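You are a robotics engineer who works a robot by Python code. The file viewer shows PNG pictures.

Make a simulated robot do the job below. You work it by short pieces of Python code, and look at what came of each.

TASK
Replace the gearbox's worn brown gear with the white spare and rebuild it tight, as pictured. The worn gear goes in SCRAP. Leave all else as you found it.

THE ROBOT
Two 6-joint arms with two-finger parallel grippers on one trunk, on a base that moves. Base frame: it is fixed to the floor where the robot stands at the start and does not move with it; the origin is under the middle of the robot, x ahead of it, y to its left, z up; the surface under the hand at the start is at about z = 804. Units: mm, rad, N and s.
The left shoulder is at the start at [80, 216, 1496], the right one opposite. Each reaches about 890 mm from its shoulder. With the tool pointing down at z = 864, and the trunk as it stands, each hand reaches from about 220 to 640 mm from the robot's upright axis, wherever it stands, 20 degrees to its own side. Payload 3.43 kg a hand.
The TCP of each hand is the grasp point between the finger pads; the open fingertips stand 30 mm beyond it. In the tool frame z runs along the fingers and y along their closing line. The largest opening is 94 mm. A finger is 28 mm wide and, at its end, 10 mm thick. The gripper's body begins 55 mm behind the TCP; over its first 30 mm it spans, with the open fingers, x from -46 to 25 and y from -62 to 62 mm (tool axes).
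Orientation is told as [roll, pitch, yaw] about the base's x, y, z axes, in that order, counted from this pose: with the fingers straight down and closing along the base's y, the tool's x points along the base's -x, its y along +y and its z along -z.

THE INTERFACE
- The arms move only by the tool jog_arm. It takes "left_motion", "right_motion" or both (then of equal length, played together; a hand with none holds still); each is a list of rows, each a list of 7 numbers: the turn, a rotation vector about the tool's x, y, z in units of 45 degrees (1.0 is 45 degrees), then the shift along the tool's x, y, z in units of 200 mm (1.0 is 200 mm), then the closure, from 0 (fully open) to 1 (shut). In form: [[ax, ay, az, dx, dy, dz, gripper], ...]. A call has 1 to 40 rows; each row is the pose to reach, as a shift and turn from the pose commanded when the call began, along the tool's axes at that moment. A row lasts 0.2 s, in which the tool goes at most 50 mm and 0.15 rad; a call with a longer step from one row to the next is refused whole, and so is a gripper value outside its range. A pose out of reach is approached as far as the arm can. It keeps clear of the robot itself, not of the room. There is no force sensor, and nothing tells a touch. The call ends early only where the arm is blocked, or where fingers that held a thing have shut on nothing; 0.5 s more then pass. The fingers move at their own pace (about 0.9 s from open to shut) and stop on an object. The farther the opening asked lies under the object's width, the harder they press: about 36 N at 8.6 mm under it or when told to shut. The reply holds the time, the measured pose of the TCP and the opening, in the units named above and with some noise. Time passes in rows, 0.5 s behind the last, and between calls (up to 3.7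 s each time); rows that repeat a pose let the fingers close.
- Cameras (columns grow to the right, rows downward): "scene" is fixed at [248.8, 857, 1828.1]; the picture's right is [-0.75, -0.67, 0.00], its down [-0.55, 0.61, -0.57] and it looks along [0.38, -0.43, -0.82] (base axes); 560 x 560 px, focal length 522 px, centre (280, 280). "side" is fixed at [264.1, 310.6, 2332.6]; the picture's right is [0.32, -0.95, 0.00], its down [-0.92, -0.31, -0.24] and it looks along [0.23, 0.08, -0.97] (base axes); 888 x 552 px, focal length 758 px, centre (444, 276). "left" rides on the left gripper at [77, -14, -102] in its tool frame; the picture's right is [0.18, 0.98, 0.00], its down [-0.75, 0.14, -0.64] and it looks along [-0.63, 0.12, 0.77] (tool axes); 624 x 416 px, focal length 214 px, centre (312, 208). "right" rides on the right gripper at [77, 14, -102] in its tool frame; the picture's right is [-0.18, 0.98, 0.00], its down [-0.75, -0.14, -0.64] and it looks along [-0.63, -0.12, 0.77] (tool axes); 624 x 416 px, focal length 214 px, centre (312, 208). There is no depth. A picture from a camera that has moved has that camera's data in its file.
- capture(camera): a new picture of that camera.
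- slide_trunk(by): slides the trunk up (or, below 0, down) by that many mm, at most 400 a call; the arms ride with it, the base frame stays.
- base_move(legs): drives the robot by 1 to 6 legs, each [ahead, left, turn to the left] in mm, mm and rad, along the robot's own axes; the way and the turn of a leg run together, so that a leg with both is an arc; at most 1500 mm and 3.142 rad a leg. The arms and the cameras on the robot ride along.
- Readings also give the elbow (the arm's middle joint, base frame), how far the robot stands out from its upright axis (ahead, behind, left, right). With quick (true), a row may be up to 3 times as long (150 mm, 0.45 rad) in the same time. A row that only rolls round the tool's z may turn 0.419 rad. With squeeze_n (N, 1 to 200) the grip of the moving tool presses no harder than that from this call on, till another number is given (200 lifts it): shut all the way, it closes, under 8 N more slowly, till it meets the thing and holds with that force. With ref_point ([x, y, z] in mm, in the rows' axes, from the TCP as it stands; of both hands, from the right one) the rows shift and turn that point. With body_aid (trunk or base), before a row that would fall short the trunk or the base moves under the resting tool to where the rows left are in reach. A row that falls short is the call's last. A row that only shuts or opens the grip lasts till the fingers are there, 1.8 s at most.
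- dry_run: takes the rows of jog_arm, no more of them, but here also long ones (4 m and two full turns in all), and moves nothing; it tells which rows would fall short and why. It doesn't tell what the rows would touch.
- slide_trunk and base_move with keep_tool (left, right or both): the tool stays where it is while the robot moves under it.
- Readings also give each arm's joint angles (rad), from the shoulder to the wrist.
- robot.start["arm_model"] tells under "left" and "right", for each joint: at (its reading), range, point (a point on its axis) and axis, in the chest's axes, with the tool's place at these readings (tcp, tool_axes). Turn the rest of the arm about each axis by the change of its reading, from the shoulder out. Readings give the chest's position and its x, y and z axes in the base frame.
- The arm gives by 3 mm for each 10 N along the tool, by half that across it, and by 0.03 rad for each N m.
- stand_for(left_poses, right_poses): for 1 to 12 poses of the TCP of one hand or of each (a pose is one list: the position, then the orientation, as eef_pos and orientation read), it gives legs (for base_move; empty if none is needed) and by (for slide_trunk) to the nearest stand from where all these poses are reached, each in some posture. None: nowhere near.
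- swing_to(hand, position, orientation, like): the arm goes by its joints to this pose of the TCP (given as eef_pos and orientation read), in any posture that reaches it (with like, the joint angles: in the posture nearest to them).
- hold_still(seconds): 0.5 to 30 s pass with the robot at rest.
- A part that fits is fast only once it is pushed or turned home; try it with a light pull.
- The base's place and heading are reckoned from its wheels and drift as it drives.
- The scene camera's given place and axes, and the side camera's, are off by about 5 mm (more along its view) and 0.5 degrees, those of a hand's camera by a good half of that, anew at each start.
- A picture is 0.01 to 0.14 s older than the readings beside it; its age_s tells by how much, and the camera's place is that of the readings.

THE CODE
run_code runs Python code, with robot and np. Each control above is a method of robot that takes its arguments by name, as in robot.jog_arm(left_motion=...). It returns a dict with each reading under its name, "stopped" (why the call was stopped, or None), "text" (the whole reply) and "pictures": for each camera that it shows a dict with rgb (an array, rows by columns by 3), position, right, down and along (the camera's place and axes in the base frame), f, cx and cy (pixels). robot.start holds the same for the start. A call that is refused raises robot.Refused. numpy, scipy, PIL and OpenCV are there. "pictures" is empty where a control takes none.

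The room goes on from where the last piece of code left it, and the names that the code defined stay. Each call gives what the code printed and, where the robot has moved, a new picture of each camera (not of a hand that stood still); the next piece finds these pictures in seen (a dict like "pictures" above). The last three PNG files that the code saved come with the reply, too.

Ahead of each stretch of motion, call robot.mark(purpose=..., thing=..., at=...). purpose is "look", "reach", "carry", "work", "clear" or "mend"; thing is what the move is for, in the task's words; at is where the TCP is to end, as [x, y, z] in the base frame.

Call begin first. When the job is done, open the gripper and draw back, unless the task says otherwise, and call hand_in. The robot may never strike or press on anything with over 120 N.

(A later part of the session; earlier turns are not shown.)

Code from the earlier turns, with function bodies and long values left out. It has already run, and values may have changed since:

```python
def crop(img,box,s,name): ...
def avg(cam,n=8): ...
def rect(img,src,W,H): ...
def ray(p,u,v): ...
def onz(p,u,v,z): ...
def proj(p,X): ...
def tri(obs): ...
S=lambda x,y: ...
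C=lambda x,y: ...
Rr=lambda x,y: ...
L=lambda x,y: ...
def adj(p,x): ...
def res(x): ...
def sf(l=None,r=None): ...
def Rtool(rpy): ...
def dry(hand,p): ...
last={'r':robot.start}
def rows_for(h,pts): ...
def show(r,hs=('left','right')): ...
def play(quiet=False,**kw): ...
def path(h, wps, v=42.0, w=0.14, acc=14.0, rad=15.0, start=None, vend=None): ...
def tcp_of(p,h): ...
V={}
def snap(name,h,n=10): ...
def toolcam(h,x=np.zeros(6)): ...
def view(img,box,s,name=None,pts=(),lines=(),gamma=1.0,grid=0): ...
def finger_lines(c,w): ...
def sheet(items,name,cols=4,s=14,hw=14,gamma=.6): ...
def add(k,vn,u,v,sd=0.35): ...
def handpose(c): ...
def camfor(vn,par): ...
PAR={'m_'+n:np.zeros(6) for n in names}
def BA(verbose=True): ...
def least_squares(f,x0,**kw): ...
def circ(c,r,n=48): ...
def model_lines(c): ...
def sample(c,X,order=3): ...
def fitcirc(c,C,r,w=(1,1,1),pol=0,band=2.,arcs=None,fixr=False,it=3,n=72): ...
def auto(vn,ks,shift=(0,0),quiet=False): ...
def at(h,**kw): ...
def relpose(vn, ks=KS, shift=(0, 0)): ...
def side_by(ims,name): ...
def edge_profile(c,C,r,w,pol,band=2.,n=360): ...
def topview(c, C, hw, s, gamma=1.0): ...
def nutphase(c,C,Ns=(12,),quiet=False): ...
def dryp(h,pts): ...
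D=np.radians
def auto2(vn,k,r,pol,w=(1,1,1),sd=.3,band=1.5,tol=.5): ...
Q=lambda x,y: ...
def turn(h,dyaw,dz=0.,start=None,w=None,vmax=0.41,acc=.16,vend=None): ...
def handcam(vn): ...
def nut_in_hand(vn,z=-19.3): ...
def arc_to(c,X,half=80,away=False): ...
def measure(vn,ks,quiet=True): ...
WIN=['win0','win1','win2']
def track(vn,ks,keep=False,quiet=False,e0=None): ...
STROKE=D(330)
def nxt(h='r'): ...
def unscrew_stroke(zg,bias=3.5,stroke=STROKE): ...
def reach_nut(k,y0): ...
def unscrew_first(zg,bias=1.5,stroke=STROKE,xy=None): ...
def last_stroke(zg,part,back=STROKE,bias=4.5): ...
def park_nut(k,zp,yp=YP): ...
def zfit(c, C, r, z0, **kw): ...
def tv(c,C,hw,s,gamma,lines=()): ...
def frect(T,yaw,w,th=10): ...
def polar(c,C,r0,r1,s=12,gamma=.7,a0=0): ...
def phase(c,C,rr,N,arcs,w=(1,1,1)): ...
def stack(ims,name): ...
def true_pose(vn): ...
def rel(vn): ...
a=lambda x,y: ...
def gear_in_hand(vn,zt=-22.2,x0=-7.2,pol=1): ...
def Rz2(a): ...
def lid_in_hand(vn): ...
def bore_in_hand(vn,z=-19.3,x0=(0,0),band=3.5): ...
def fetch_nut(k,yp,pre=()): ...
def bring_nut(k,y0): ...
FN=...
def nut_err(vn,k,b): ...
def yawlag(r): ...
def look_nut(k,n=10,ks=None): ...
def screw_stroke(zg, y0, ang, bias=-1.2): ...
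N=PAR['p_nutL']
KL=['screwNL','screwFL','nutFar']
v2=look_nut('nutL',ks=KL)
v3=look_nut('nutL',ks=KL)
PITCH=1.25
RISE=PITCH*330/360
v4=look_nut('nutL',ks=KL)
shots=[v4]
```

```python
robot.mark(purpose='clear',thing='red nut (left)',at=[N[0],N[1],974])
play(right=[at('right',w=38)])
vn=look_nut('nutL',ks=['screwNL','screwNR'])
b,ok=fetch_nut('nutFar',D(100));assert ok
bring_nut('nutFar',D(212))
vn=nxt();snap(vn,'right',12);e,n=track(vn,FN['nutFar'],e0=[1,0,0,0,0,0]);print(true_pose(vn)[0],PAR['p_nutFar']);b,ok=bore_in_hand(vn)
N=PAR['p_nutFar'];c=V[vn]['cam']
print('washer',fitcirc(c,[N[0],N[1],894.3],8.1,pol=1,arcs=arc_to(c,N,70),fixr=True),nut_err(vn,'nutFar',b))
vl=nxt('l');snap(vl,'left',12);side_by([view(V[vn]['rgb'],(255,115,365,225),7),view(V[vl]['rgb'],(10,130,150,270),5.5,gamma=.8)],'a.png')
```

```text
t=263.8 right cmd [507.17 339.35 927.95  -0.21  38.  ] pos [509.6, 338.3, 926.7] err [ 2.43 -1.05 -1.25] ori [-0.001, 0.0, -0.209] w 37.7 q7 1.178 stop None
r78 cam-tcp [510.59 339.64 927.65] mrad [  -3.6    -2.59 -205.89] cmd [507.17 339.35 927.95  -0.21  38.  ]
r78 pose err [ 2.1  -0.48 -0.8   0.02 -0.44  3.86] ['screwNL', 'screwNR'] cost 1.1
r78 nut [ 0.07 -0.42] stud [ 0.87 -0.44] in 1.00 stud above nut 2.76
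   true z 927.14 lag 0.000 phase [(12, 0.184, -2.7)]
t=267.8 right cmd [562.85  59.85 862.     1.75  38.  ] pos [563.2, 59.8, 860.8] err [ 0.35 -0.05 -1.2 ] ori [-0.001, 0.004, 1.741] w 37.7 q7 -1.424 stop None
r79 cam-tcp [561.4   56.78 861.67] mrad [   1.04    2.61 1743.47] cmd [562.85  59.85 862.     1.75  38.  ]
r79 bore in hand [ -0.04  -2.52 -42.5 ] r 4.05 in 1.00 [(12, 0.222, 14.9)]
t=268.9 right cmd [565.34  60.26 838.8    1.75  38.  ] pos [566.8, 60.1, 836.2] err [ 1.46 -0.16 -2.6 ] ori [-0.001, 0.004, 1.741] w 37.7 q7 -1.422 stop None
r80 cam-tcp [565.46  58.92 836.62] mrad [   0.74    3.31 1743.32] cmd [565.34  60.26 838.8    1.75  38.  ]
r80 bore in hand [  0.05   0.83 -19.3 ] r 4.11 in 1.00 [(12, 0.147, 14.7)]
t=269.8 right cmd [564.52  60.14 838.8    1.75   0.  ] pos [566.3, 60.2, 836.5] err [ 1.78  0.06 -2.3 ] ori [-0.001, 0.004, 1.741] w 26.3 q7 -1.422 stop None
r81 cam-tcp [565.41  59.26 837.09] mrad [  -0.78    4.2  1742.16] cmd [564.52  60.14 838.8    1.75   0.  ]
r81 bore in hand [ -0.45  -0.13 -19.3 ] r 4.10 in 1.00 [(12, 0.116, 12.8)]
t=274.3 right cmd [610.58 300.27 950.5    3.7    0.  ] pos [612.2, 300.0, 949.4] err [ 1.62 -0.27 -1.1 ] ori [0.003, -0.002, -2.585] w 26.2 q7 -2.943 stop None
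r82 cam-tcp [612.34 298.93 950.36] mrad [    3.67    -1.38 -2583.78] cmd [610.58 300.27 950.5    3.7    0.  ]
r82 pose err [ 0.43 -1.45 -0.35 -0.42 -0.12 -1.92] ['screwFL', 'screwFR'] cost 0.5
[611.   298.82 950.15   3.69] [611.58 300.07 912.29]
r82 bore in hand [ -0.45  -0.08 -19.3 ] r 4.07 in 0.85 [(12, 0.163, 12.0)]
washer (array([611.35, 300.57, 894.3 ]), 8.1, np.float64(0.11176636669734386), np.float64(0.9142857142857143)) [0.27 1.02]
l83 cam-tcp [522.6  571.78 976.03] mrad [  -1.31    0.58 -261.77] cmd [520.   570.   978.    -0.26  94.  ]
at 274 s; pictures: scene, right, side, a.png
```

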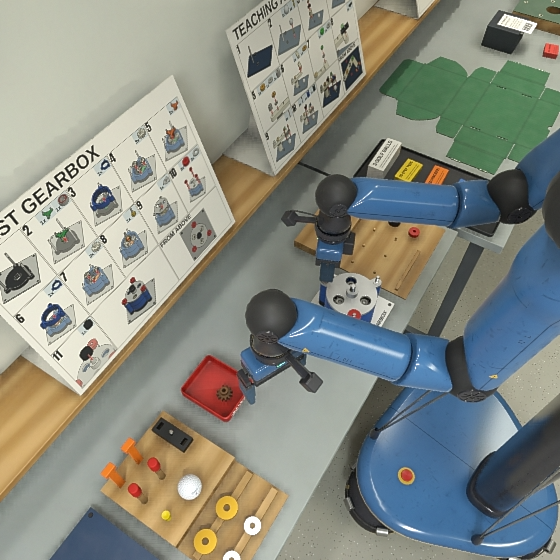

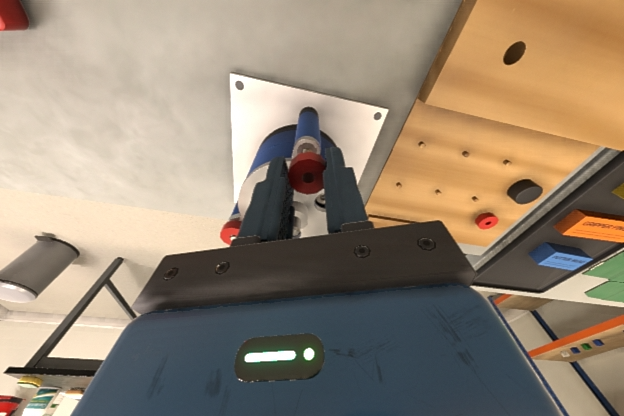

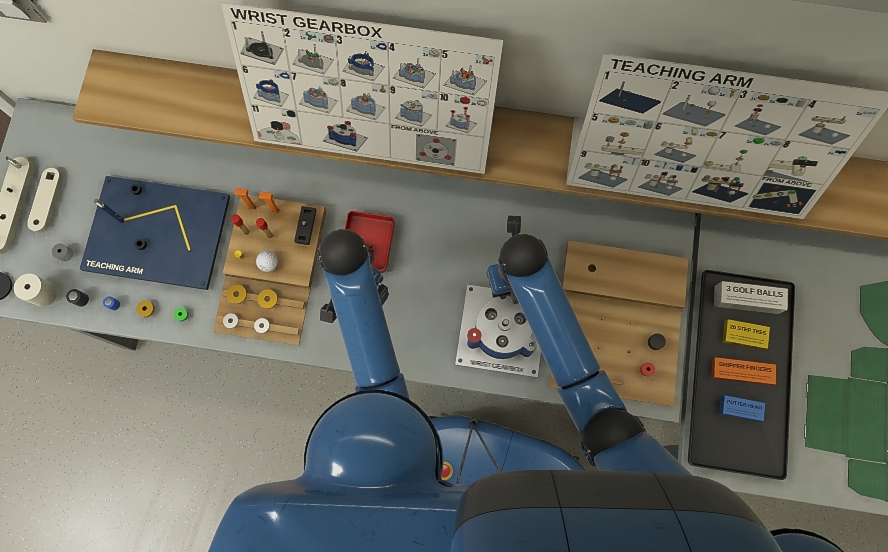

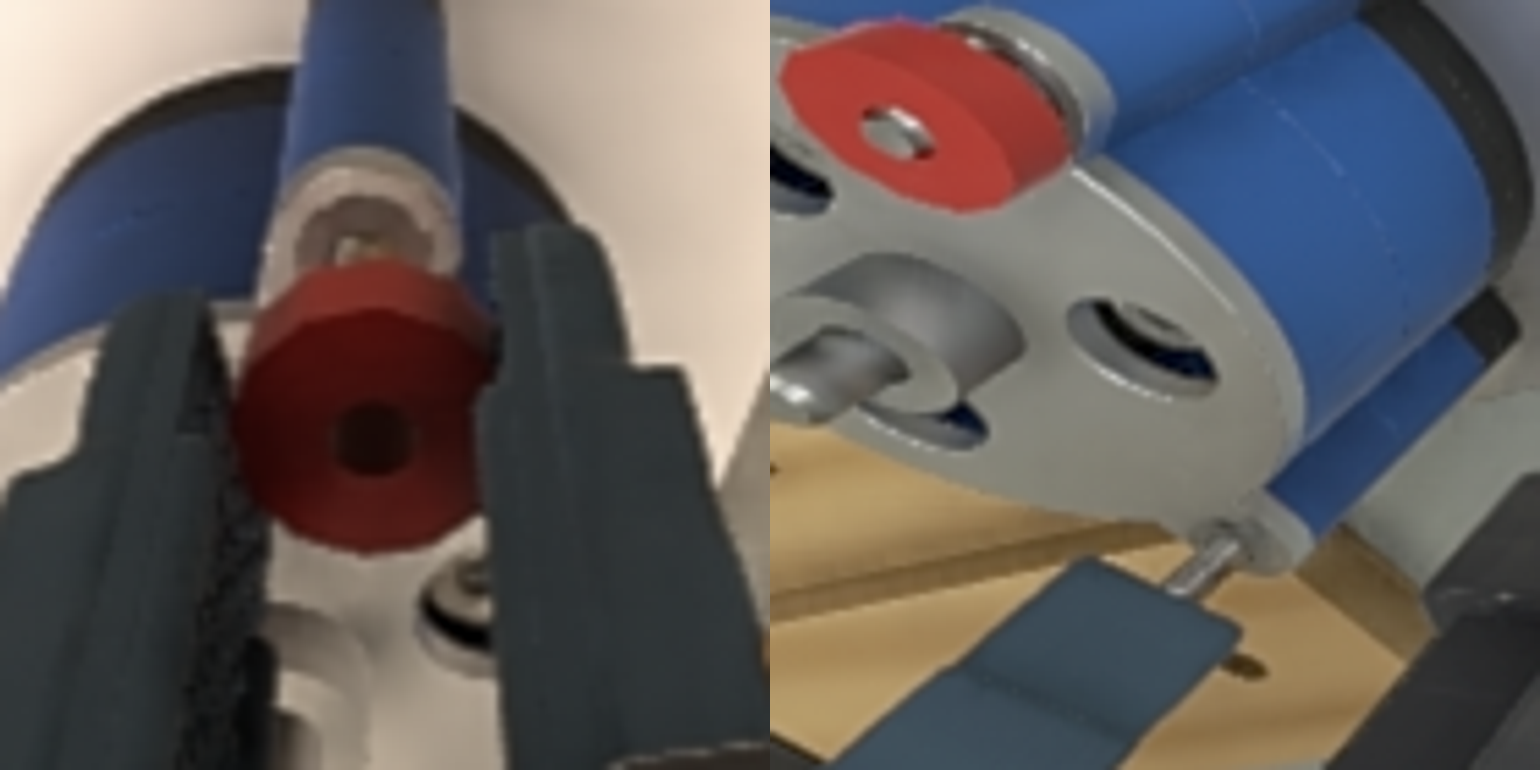

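```python
def start_nut(k,d):
    play(right=[at('right',dx=d[0],dy=d[1],z=z) for z in (949.5,947.5,945.5,943.3,941)])
    vn=nxt();snap(vn,'right',12);e,n=track(vn,FN[k],e0=[1,-.5,0,0,0,0]);b,ok=bore_in_hand(vn);print(true_pose(vn)[0],nut_err(vn,k,b))
    assert e[2]<1.5 and n>=2,'nut did not enter'
    play(right=[at('right',z=z) for z in (938.5,936,933.8,932)])
    vn=nxt();snap(vn,'right',12);e,n=track(vn,FN[k],e0=[1,-.5,2,0,0,0]);print(true_pose(vn)[0],nut_err(vn,k,b))
    N=PAR['p_'+k];robot.mark(purpose='work',thing='red nut',at=[N[0],N[1],928])
    play(right=turn('right',-STROKE,-RISE))
    return vn
v0=start_nut('nutFar',[.05,1.05])
v1=look_nut('nutFar')
side_by([view(V[v]['rgb'],(275,135,345,205),7.5) for v in (v0,v1,'r68')],'a.png')
```

```text
t=275.6 right cmd [610.63 301.32 941.     3.7    0.  ] pos [613.4, 300.9, 939.8] err [ 2.77 -0.42 -1.2 ] ori [0.003, -0.002, -2.585] w 26.2 q7 -2.943 stop None
r84 cam-tcp [613.98 299.86 940.73] mrad [    2.79    -2.2  -2585.17] cmd [610.63 301.32 941.     3.7    0.  ]
r84 pose err [ 0.96 -1.11 -0.74 -0.31 -0.24 -1.61] ['screwFL', 'screwFR'] cost 0.5
r84 bore in hand [ -0.45  -0.08 -19.3 ] r 4.07 in 0.96 [(12, 0.164, 11.7)]
[611.59 300.2  940.26   3.7 ] [-0.33 -0.37]
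t=276.5 right cmd [610.63 301.32 932.     3.7    0.  ] pos [612.8, 299.3, 934.9] err [ 2.17 -2.02  2.9 ] ori [0.003, -0.001, -2.586] w 26.2 q7 -2.941 stop None
r85 cam-tcp [611.81 299.28 933.44] mrad [    1.37    -0.83 -2585.45] cmd [610.63 301.32 932.     3.7    0.  ]
r85 pose err [ 0.66 -1.63  2.29 -0.44 -0.17 -1.87] ['screwFL', 'screwFR'] cost 0.9
[611.28 299.69 934.29   3.7 ] [-0.02  0.15]
t=280.1 right cmd [610.63 301.32 930.85  -2.06   0.  ] pos [611.2, 299.8, 933.6] err [ 0.57 -1.52  2.75] ori [0.001, 0.001, -2.059] w 26.2 q7 2.815 stop None
r86 cam-tcp [612.74 299.02 933.84] mrad [    0.87    -2.09 -2056.73] cmd [610.63 301.32 930.85  -2.06   0.  ]
r86 pose err [ 0.91 -1.81  2.1  -0.48 -0.23  1.49] ['screwFL', 'screwFR'] cost 1.1
r86 nut [-1.08  0.28] stud [ 5.46 -0.37] in 0.62 stud above nut 11.69
   true z 932.96 lag 0.000 phase [(12, 0.098, 11.6)]
at 280 s; pictures: scene, right, side, a.png
```

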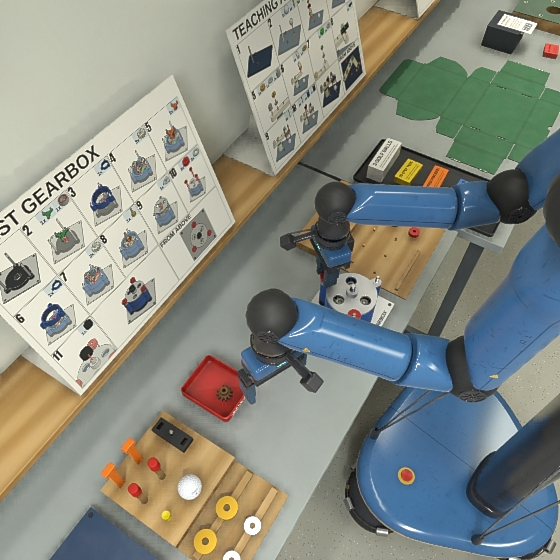

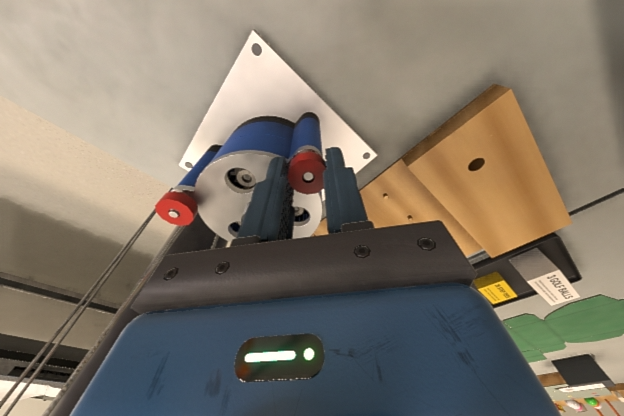

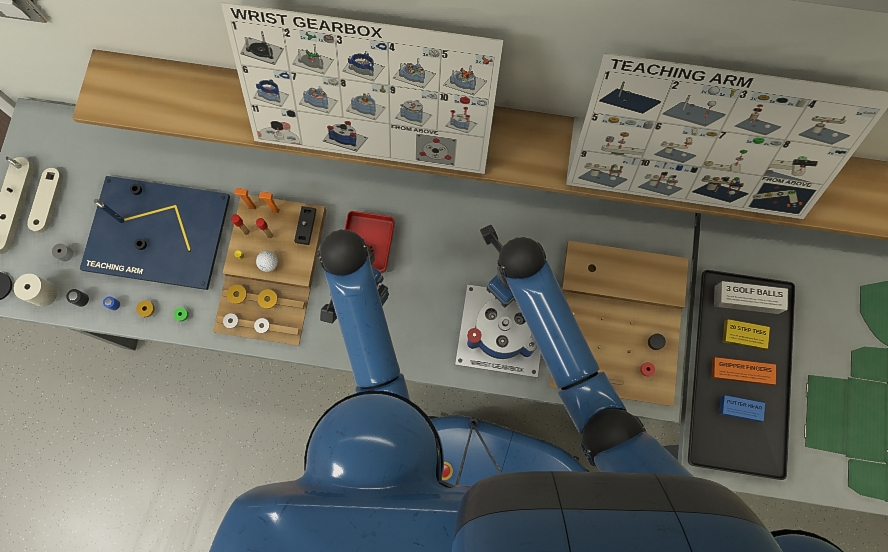

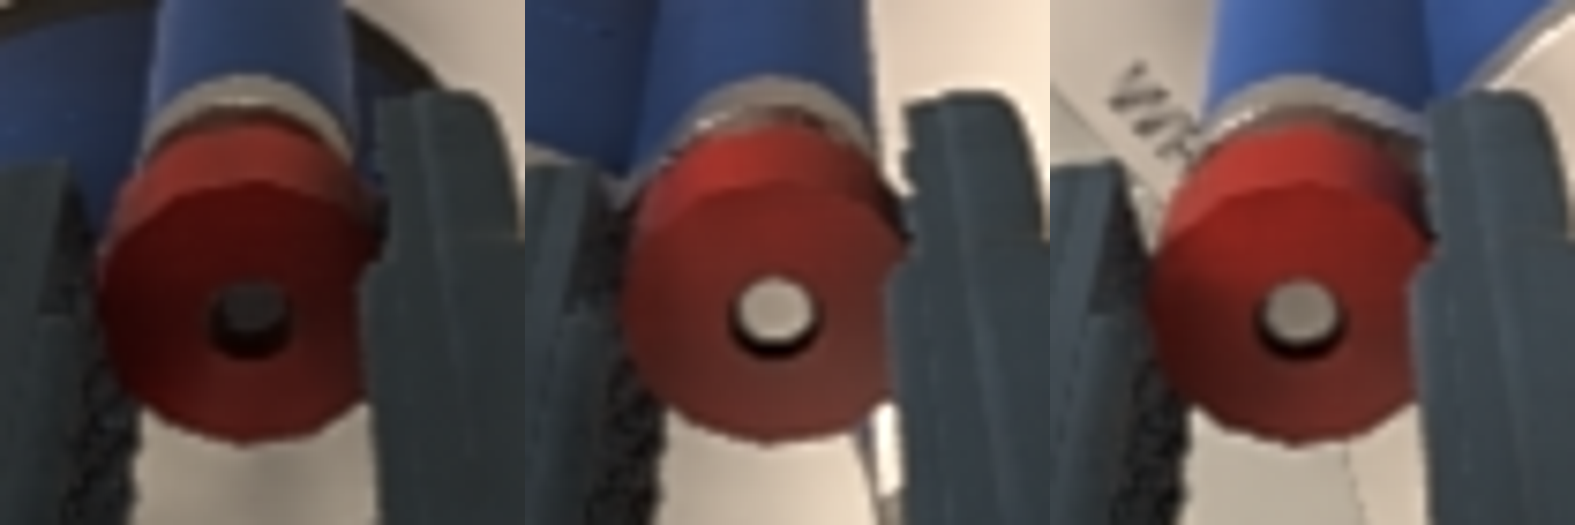

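```python
def finish_nut(k,y0,ks_end):
    for zg in (932.8,931.6,930.4):
        r=screw_stroke(zg,y0,STROKE)
        if abs(yawlag(r))>.011: print('early resistance');break
    va=look_nut(k)
    r=screw_stroke(929.2,y0,D(160),bias=-.7)
    vn=look_nut(k,ks=ks_end);shots=[vn]
    ph=nutphase(handcam(vn),np.array([0,0,-19.3]))[0][2]
    for i in range(5):
        r=play(right=turn('right',-D(13),0,acc=.12))
        vn=look_nut(k,ks=ks_end);shots.append(vn)
        p2=nutphase(handcam(vn),np.array([0,0,-19.3]))[0][2];slip=(p2-ph+5)%30-5;ph=p2;print('   slip',slip)
        if slip>9: break
    side_by([view(V[v]['rgb'],(275,135,345,205),7.5) for v in shots[-3:]],'a.png')
finish_nut('nutFar',D(212),['screwFL','screwFR','pl3','nutL'])
```

```text
t=288.7 right cmd [610.63 301.32 930.45  -2.06   0.  ] pos [613.2, 300.6, 931.1] err [ 2.57 -0.72  0.65] ori [0.0, -0.003, -2.064] w 26.2 q7 2.819 stop None
t=297.1 right cmd [610.63 301.32 929.25  -2.06   0.  ] pos [613.9, 300.3, 929.3] err [ 3.27 -1.02  0.05] ori [-0.001, 0.001, -2.067] w 26.2 q7 2.819 stop None
t=305.5 right cmd [610.63 301.32 928.05  -2.06   0.  ] pos [612.8, 301.1, 929.0] err [ 2.17 -0.22  0.95] ori [-0.002, -0.004, -2.059] w 26.2 q7 2.815 stop None
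r87 cam-tcp [613.58 299.1  929.27] mrad [    0.57    -3.74 -2058.95] cmd [610.63 301.32 928.05  -2.06   0.  ]
r87 pose err [ 0.79 -1.6   0.4  -0.39 -0.18  0.53] ['screwFL', 'screwFR'] cost 0.7
r87 nut [-0.03 -0.14] stud [ 0.64 -0.17] in 1.00 stud above nut 2.53
   true z 928.45 lag 0.000 phase [(12, 0.191, 14.3)]
t=312.4 right cmd [610.63 301.32 927.94   0.91   0.  ] pos [613.6, 301.1, 928.6] err [ 2.97 -0.22  0.66] ori [-0.001, -0.005, 0.907] w 26.2 q7 -0.148 stop None
r88 cam-tcp [612.5  300.61 926.93] mrad [ -1.46  -4.14 906.01] cmd [610.63 301.32 927.94   0.91   0.  ]
r88 pose err [ 1.84  0.   -0.25 -0.66 -0.15  4.02] ['screwFR', 'pl3', 'nutL'] cost 1.1
r88 nut [-0.35 -0.5 ] stud [ 0.45 -0.35] in 1.00 stud above nut 2.76
   true z 927.69 lag -0.001 phase [(12, 0.249, 10.7)]
t=313.1 right cmd [610.63 301.32 927.94   0.68   0.  ] pos [613.4, 300.9, 928.5] err [ 2.77 -0.42  0.56] ori [-0.006, -0.006, 0.69] w 27.1 q7 0.066 stop None
r89 cam-tcp [612.48 300.23 928.54] mrad [ -5.83  -4.55 691.25] cmd [610.63 301.32 927.94   0.68   0.  ]
r89 pose err [ 1.85 -0.59 -0.09 -0.35 -3.64 16.  ] ['screwFL', 'screwFR', 'pl3', 'nutL'] cost 6.9
r89 nut [-0.18 -0.4 ] stud [ 0.74 -0.26] in 1.00 stud above nut 2.94
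   true z 927.85 lag 0.009 phase [(12, 0.192, -6.6)]
   slip 12.700000000000003
at 313 s; pictures: scene, right, side, a.png
```

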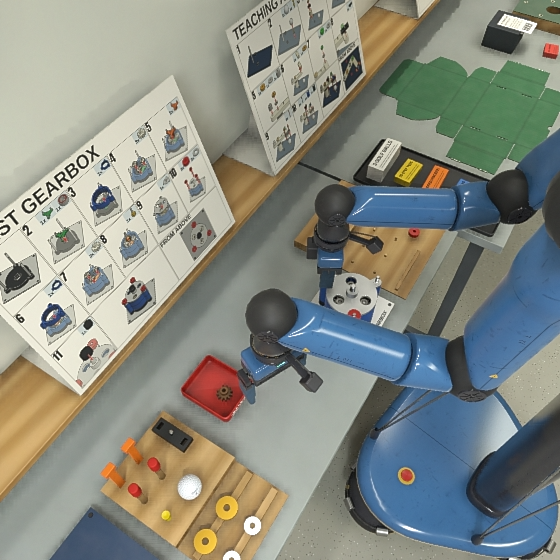

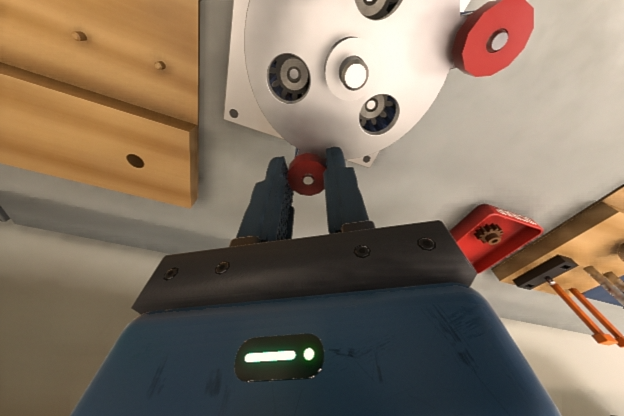

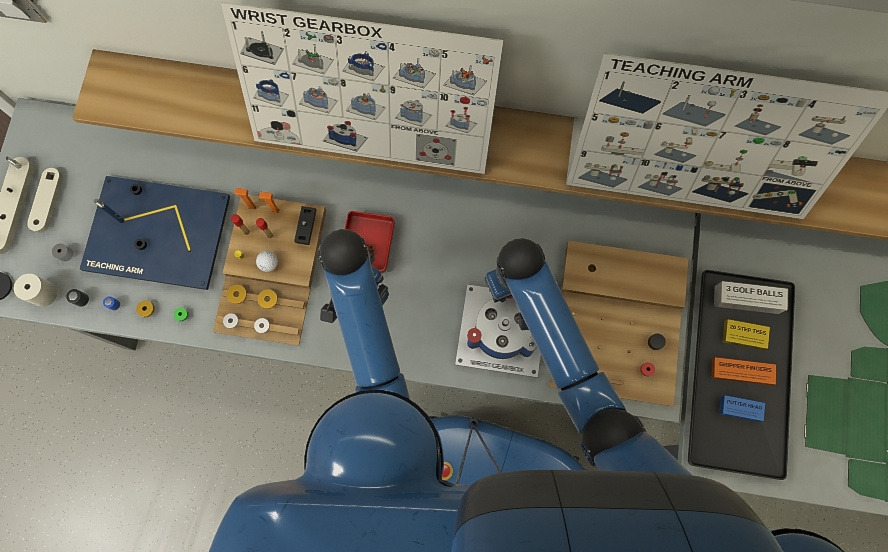

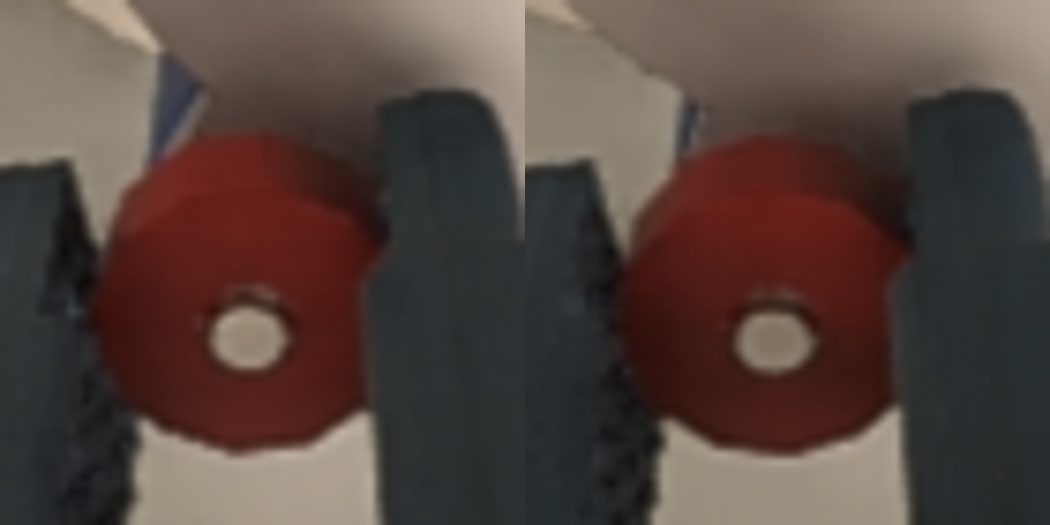

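```python
N=PAR['p_nutFar'];robot.mark(purpose='clear',thing='red nut (far)',at=[N[0],N[1],974])
play(right=[at('right',w=38)])
b,ok=fetch_nut('nutR',D(98.6));assert ok
ROFF=np.array([.9,-.8])
bring_nut('nutR',D(213))
FN['nutR']=['nutL','pl3','screwFR','screwNR','nutFar']
vn=nxt();snap(vn,'right',12);e,n=track(vn,FN['nutR'],e0=[1,-.8,0,0,0,0]);print(true_pose(vn)[0],PAR['p_nutR']);b,ok=bore_in_hand(vn)
N=PAR['p_nutR'];c=V[vn]['cam']
print('washer',fitcirc(c,[N[0],N[1],894.3],8.1,pol=1,arcs=arc_to(c,N,70),fixr=True),nut_err(vn,'nutR',b))
for k in WIN:
    o=fitcirc(c,PAR['p_'+k],12,pol=1,arcs=arc_to(c,PAR['p_'+k]),fixr=True);print(k,o[0]-PAR['p_'+k],o[3])
view(V[vn]['rgb'],(255,115,365,225),7,'a.png')
```

```text
t=313.8 right cmd [610.63 301.32 927.94   0.68  38.  ] pos [611.8, 300.0, 926.7] err [ 1.17 -1.32 -1.24] ori [0.005, -0.006, 0.682] w 37.6 q7 0.075 stop None
t=317.0 right cmd [566.04 -10.47 862.     1.72  38.  ] pos [568.3, -10.0, 860.4] err [ 2.26  0.47 -1.6 ] ori [-0.003, -0.001, 1.717] w 37.6 q7 -1.611 stop None
r90 cam-tcp [566.69 -11.65 860.59] mrad [  -1.13   -2.16 1717.29] cmd [566.04 -10.47 862.     1.72  38.  ]
r90 bore in hand [  0.02  -0.81 -42.5 ] r 4.10 in 1.00 [(12, 0.205, 13.6)]
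t=318.1 right cmd [566.84 -10.33 838.8    1.72  38.  ] pos [567.4, -10.5, 837.8] err [ 0.56 -0.17 -1.  ] ori [-0.001, -0.001, 1.717] w 37.6 q7 -1.611 stop None
r91 cam-tcp [566.72 -10.64 837.79] mrad [  -1.51   -2.18 1718.77] cmd [566.84 -10.33 838.8    1.72  38.  ]
r91 bore in hand [  0.05  -0.68 -19.3 ] r 4.15 in 1.00 [(12, 0.196, 14.3)]
t=319.3 right cmd [567.51 -10.2  838.8    1.72   0.  ] pos [567.8, -10.5, 838.2] err [ 0.29 -0.3  -0.6 ] ori [-0.001, -0.001, 1.717] w 26.1 q7 -1.611 stop None
r92 cam-tcp [567.13 -10.63 838.19] mrad [  -1.72   -2.18 1718.81] cmd [567.51 -10.2  838.8    1.72   0.  ]
r92 bore in hand [  0.15  -0.14 -19.3 ] r 4.16 in 1.00 [(12, 0.084, 8.2)]
t=323.8 right cmd [525.22 230.63 950.5    3.72   0.  ] pos [526.3, 231.3, 949.3] err [ 1.08  0.67 -1.2 ] ori [-0.004, -0.003, -2.566] w 26.1 q7 -2.943 stop None
r93 cam-tcp [525.86 228.15 950.37] mrad [   -4.76    -3.97 -2563.65] cmd [525.22 230.63 950.5    3.72   0.  ]
r93 pose err [-0.36 -0.52 -0.38 -0.06  0.03  3.99] ['nutL', 'pl3'] cost 0.1
[524.86 230.11 950.12   3.72] [526.12 229.83 912.26]
r93 bore in hand [  0.18  -0.12 -19.3 ] r 4.13 in 0.94 [(12, 0.084, 12.1)]
washer (array([525.9 , 230.36, 894.3 ]), 8.1, np.float64(0.05778266797523379), np.float64(1.0)) [ 1.51 -0.22]
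win0 [-0.24  0.84  0.  ] 1.0
win1 [-0.03  0.81  0.  ] 0.975
win2 [-0.12  1.    0.  ] 1.0
at 324 s; pictures: scene, right, side, a.png
```

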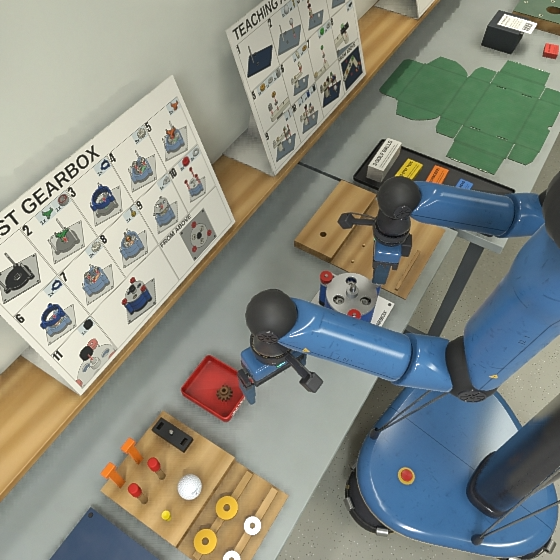

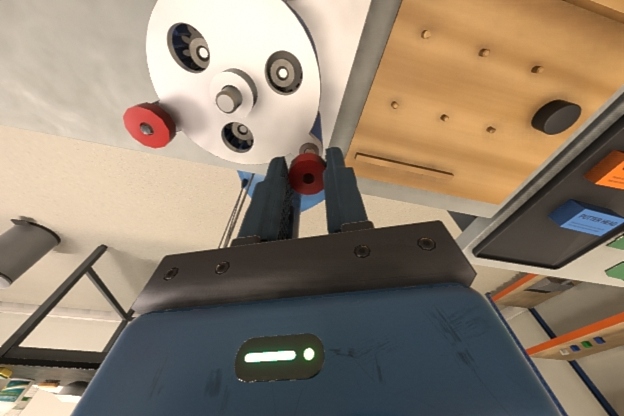

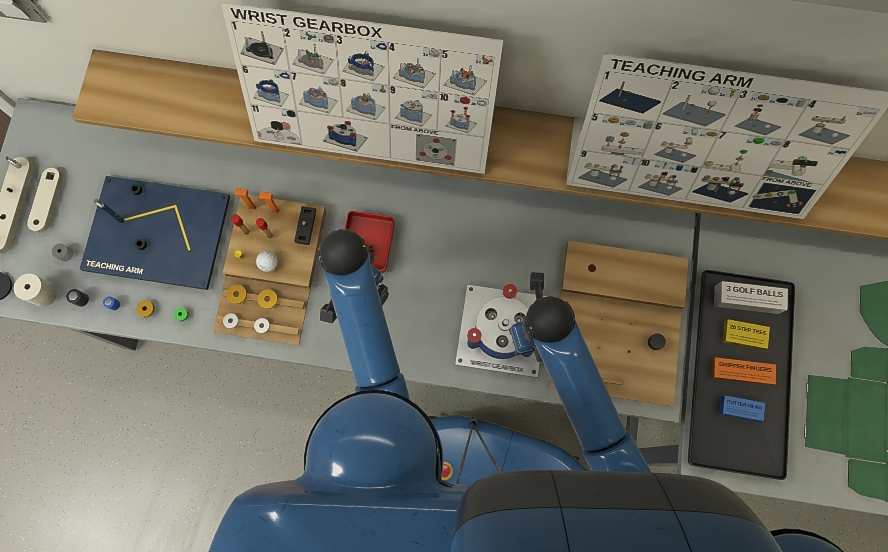

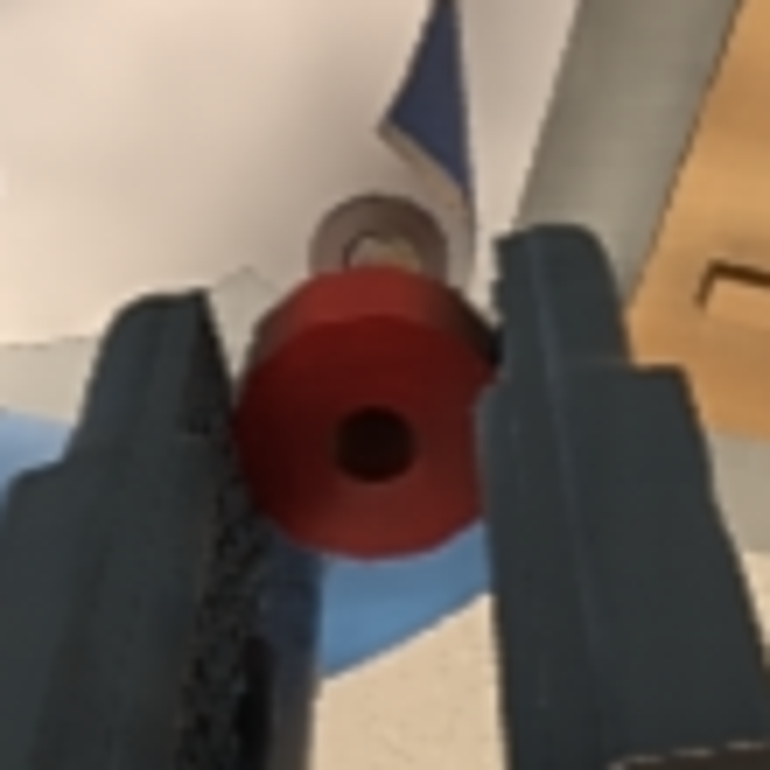

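```python
for k in WIN: PAR['p_'+k]=PAR['p_'+k]+[-.06,.86,0]
FN['nutR']=WIN+['nutL','pl3','screwFR']
v0=start_nut('nutR',[1.15,-.35])
v1=look_nut('nutR')
side_by([view(V[v]['rgb'],(275,135,345,205),7.5) for v in (v0,v1,'r68')],'a.png')
```

```text
t=325.2 right cmd [526.37 230.28 941.     3.72   0.  ] pos [528.0, 229.6, 940.1] err [ 1.63 -0.68 -0.9 ] ori [-0.006, -0.003, -2.566] w 26.1 q7 -2.946 stop None
r94 cam-tcp [527.84 230.29 940.09] mrad [   -4.49    -4.33 -2563.49] cmd [526.37 230.28 941.     3.72   0.  ]
r94 pose err [ 0.19 -0.38  0.13  0.23 -0.5   1.93] ['win0', 'win1', 'win2', 'nutL', 'pl3'] cost 1.3
r94 bore in hand [  0.2   -0.13 -19.3 ] r 4.09 in 1.00 [(12, 0.079, 12.9)]
[526.56 229.91 941.13   3.72] [-0.18 -0.01]
t=326.3 right cmd [526.37 230.28 932.     3.72   0.  ] pos [526.6, 230.1, 933.6] err [ 0.23 -0.18  1.6 ] ori [-0.002, -0.001, -2.566] w 26.1 q7 -2.944 stop None
r95 cam-tcp [527.8  228.3  933.87] mrad [   -1.72    -0.59 -2564.01] cmd [526.37 230.28 932.     3.72   0.  ]
r95 pose err [-0.32 -0.53  2.72  0.26 -0.22  1.01] ['win0', 'win1', 'win2', 'pl3'] cost 1.0
[526.04 229.76 934.72   3.72] [0.34 0.13]
t=329.9 right cmd [526.37 230.28 930.85  -2.04   0.  ] pos [527.3, 229.8, 932.3] err [ 0.93 -0.48  1.45] ori [0.001, 0.002, -2.042] w 26.1 q7 2.815 stop None
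r96 cam-tcp [526.92 229.68 932.97] mrad [    0.02     0.33 -2039.87] cmd [526.37 230.28 930.85  -2.04   0.  ]
r96 pose err [-0.19 -0.65  2.37  0.19 -0.02  4.39] ['win1', 'win2', 'nutL', 'pl3', 'screwFR'] cost 0.9
r96 nut [-0.21  0.3 ] stud [-1.85  0.31] in 1.00 stud above nut -1.06
   true z 933.22 lag 0.000 phase [(12, 0.117, 12.4)]
at 330 s; pictures: scene, right, side, a.png
```

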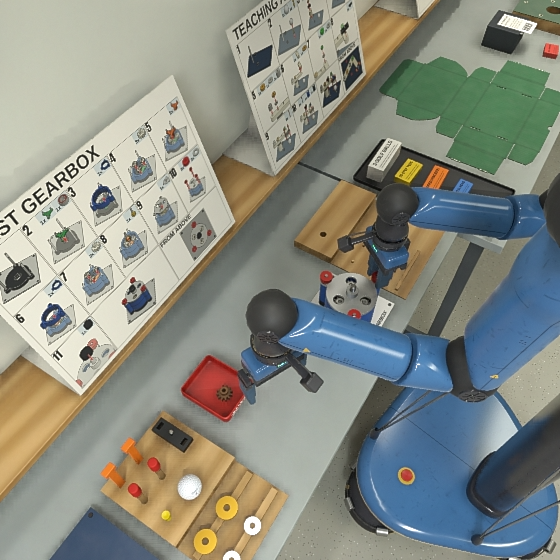

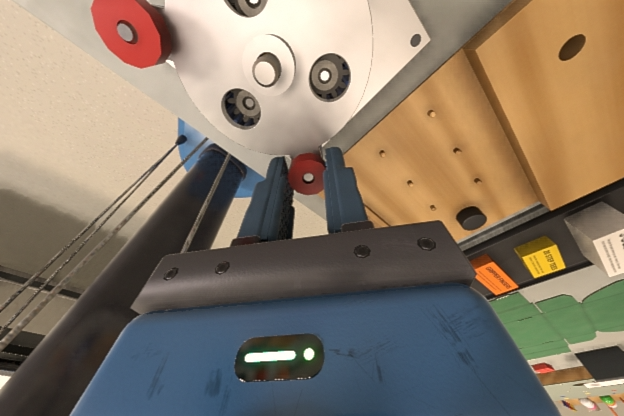

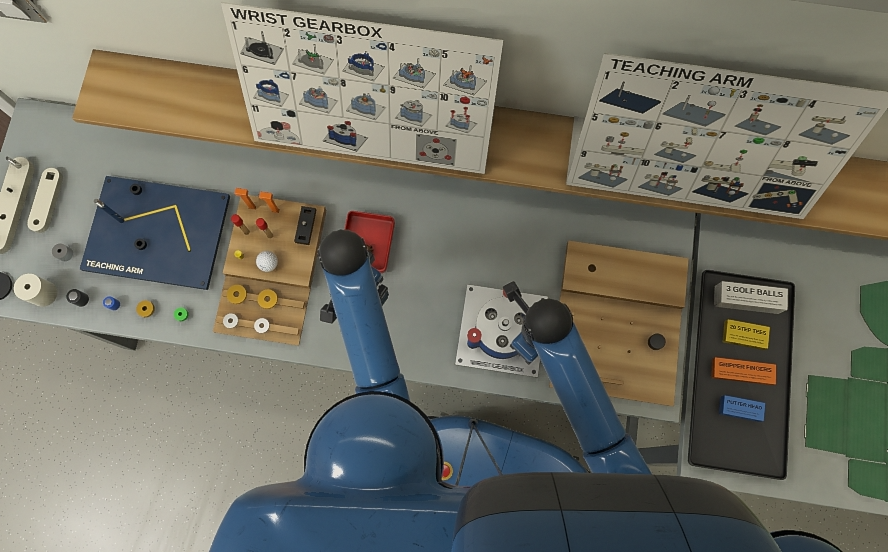

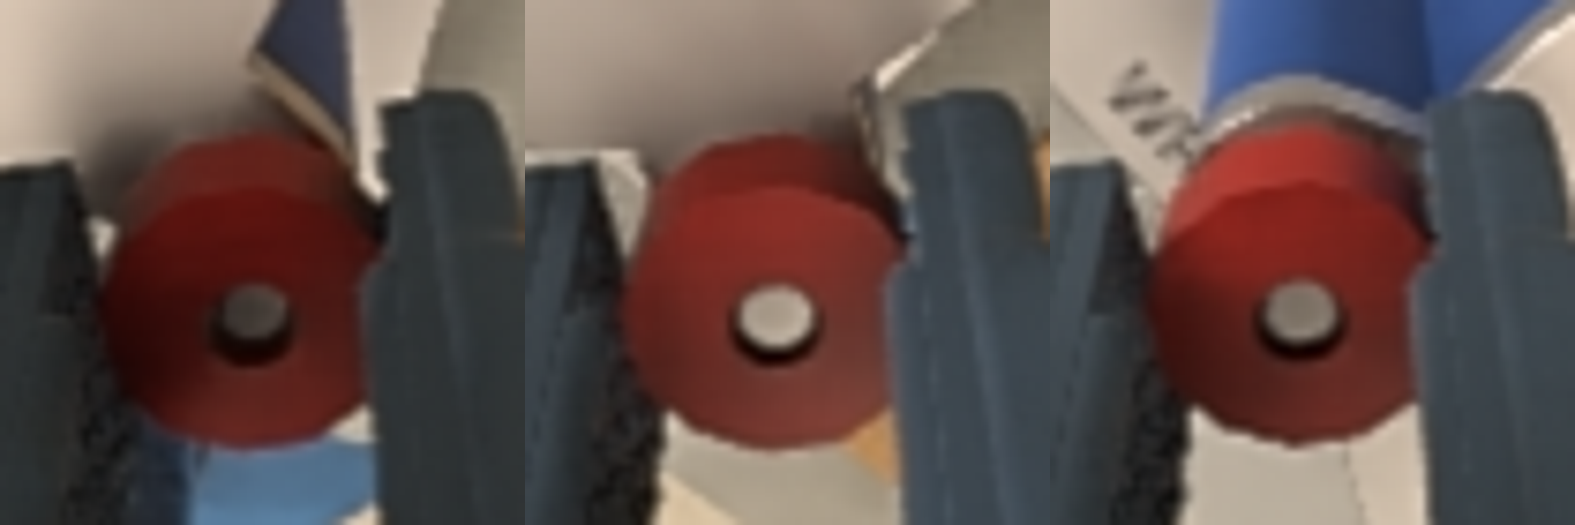

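```python
finish_nut('nutR',D(213),['screwNL','screwNR','win1'])
```

```text
t=338.1 right cmd [526.37 230.28 930.45  -2.04   0.  ] pos [528.3, 230.6, 931.4] err [1.93 0.32 0.95] ori [0.0, 0.002, -2.047] w 26.1 q7 2.82 stop None
t=346.5 right cmd [526.37 230.28 929.25  -2.04   0.  ] pos [529.0, 231.5, 930.7] err [2.63 1.22 1.45] ori [-0.004, 0.004, -2.043] w 26.1 q7 2.815 stop None
t=354.9 right cmd [526.37 230.28 928.05  -2.04   0.  ] pos [527.3, 230.4, 930.0] err [0.93 0.12 1.95] ori [-0.004, 0.004, -2.043] w 26.1 q7 2.817 stop None
r97 cam-tcp [527.45 228.62 929.32] mrad [   -2.83     2.83 -2041.86] cmd [526.37 230.28 928.05  -2.04   0.  ]
r97 pose err [0.35 0.25 1.27 2.17 1.89 1.52] ['win1', 'win2', 'nutL', 'pl3', 'screwFR'] cost 2.8
r97 nut [1.28 0.08] stud [ 1.5  -0.19] in 1.00 stud above nut 1.85
   true z 929.32 lag -0.001 phase [(12, 0.062, -13.8)]
t=362.1 right cmd [526.37 230.28 927.94   0.93   0.  ] pos [527.2, 230.7, 927.0] err [ 0.83  0.42 -0.94] ori [-0.003, 0.0, 0.932] w 27.1 q7 -0.159 stop None
r98 cam-tcp [527.29 230.26 928.26] mrad [ -3.11  -0.31 936.45] cmd [526.37 230.28 927.94   0.93   0.  ]
r98 pose err [ 0.89  0.54 -0.2   0.05 -0.21 11.43] ['screwNL', 'screwNR'] cost 0.4
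r98 nut [-0.88 -0.61] stud [ 0.   -0.25] in 1.00 stud above nut 2.88
   true z 927.74 lag 0.007 phase [(12, 0.2, -4.9)]
t=362.9 right cmd [526.37 230.28 927.94   0.7    0.  ] pos [527.2, 228.9, 927.7] err [ 0.83 -1.38 -0.24] ori [-0.002, -0.003, 0.695] w 26.1 q7 0.079 stop None
r99 cam-tcp [527.07 229.59 927.79] mrad [ -2.13  -2.15 698.75] cmd [526.37 230.28 927.94   0.7    0.  ]
r99 pose err [ 0.46  0.33 -0.04 -1.74 -1.93  0.2 ] ['screwNL', 'screwNR', 'win1'] cost 1.8
r99 nut [-0.09 -0.62] stud [ 0.72 -0.21] in 1.00 stud above nut 2.75
   true z 927.90 lag -0.003 phase [(12, 0.25, 11.0)]
   slip 15.899999999999999
at 363 s; pictures: scene, right, side, a.png
```

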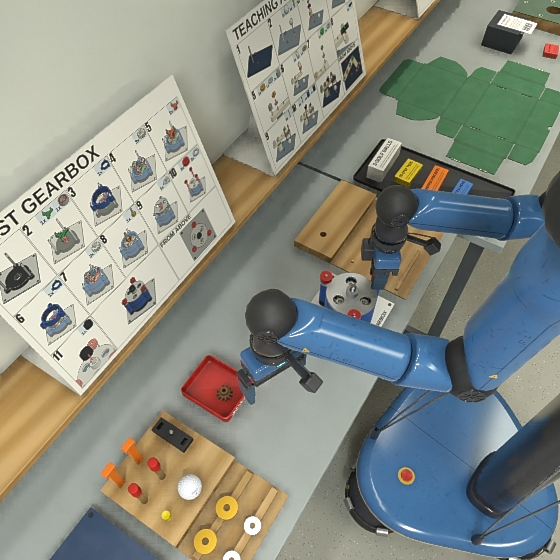

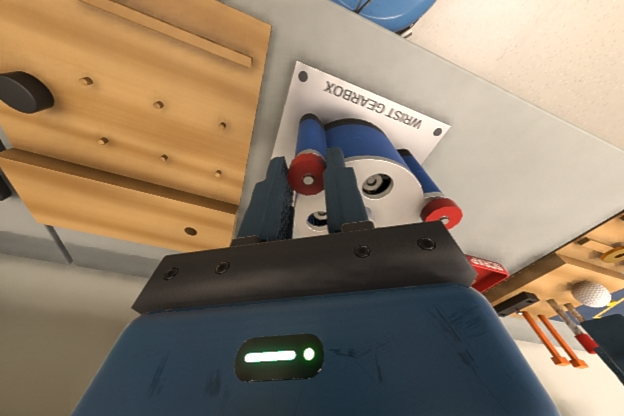

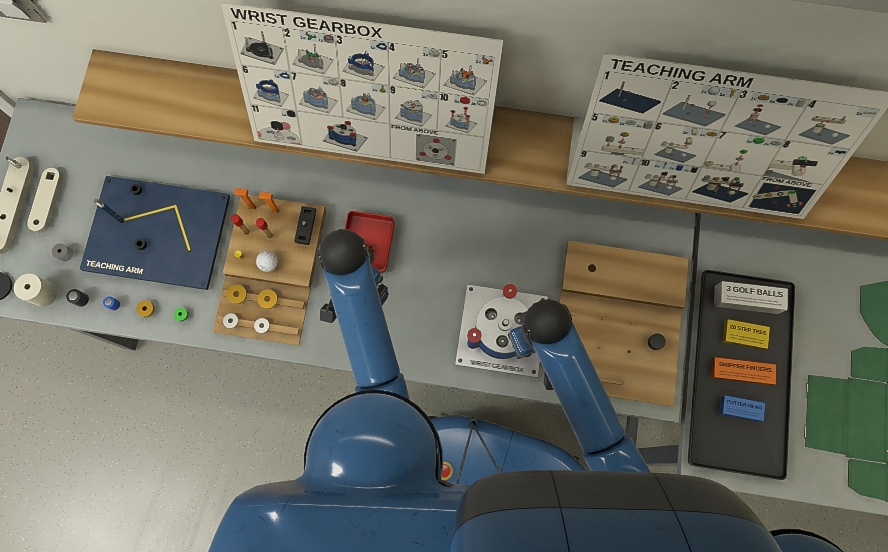

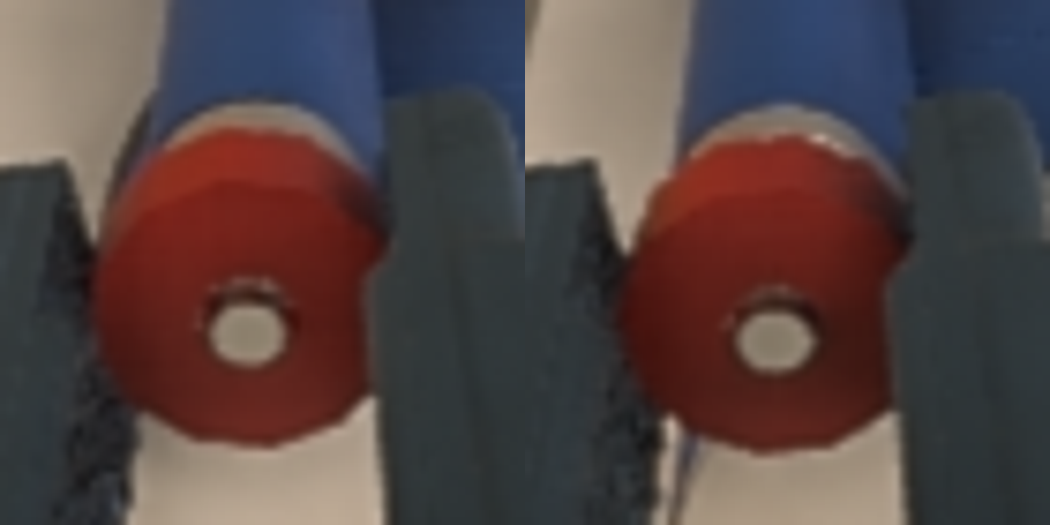

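```python
play(right=turn('right',-D(12),0,acc=.12))
vn=look_nut('nutR',ks=['screwNL','screwNR','win1'])
for v in (vn,'r93','r96'):
    c=V[v]['cam'];print(v,fitcirc(c,[627,-13,822.5],15.5,pol=1,arcs=arc_to(c,[628,-14],70,True),fixr=True,band=4))
side_by([view(V[v]['rgb'],(275,135,345,205),9) for v in ('r99',vn)],'a.png')
```

```text
t=363.6 right cmd [526.37 230.28 927.94   0.49   0.  ] pos [527.3, 228.9, 927.6] err [ 0.93 -1.38 -0.34] ori [-0.001, 0.0, 0.5] w 26.4 q7 0.272 stop None
r100 cam-tcp [527.53 228.31 927.4 ] mrad [ -2.35  -2.18 502.54] cmd [526.37 230.28 927.94   0.49   0.  ]
r100 pose err [ 0.59  0.37  0.09 -3.16 -1.8  14.84] ['screwNL', 'screwNR', 'win1'] cost 3.4
r100 nut [-0.28 -0.36] stud [ 0.69 -0.24] in 1.00 stud above nut 3.01
   true z 928.03 lag 0.011 phase [(12, 0.159, -9.3)]
r100 (array([626.57, -13.25, 822.5 ]), 15.5, np.float64(0.11420522974439606), np.float64(0.9714285714285714))
r93 (array([628.17, -14.77, 822.5 ]), 15.5, np.float64(0.136879486352397), np.float64(0.9714285714285714))
r96 (array([627.26, -13.55, 822.5 ]), 15.5, np.float64(0.10467419873631023), np.float64(0.9142857142857143))
at 364 s; pictures: scene, right, side, a.png
```

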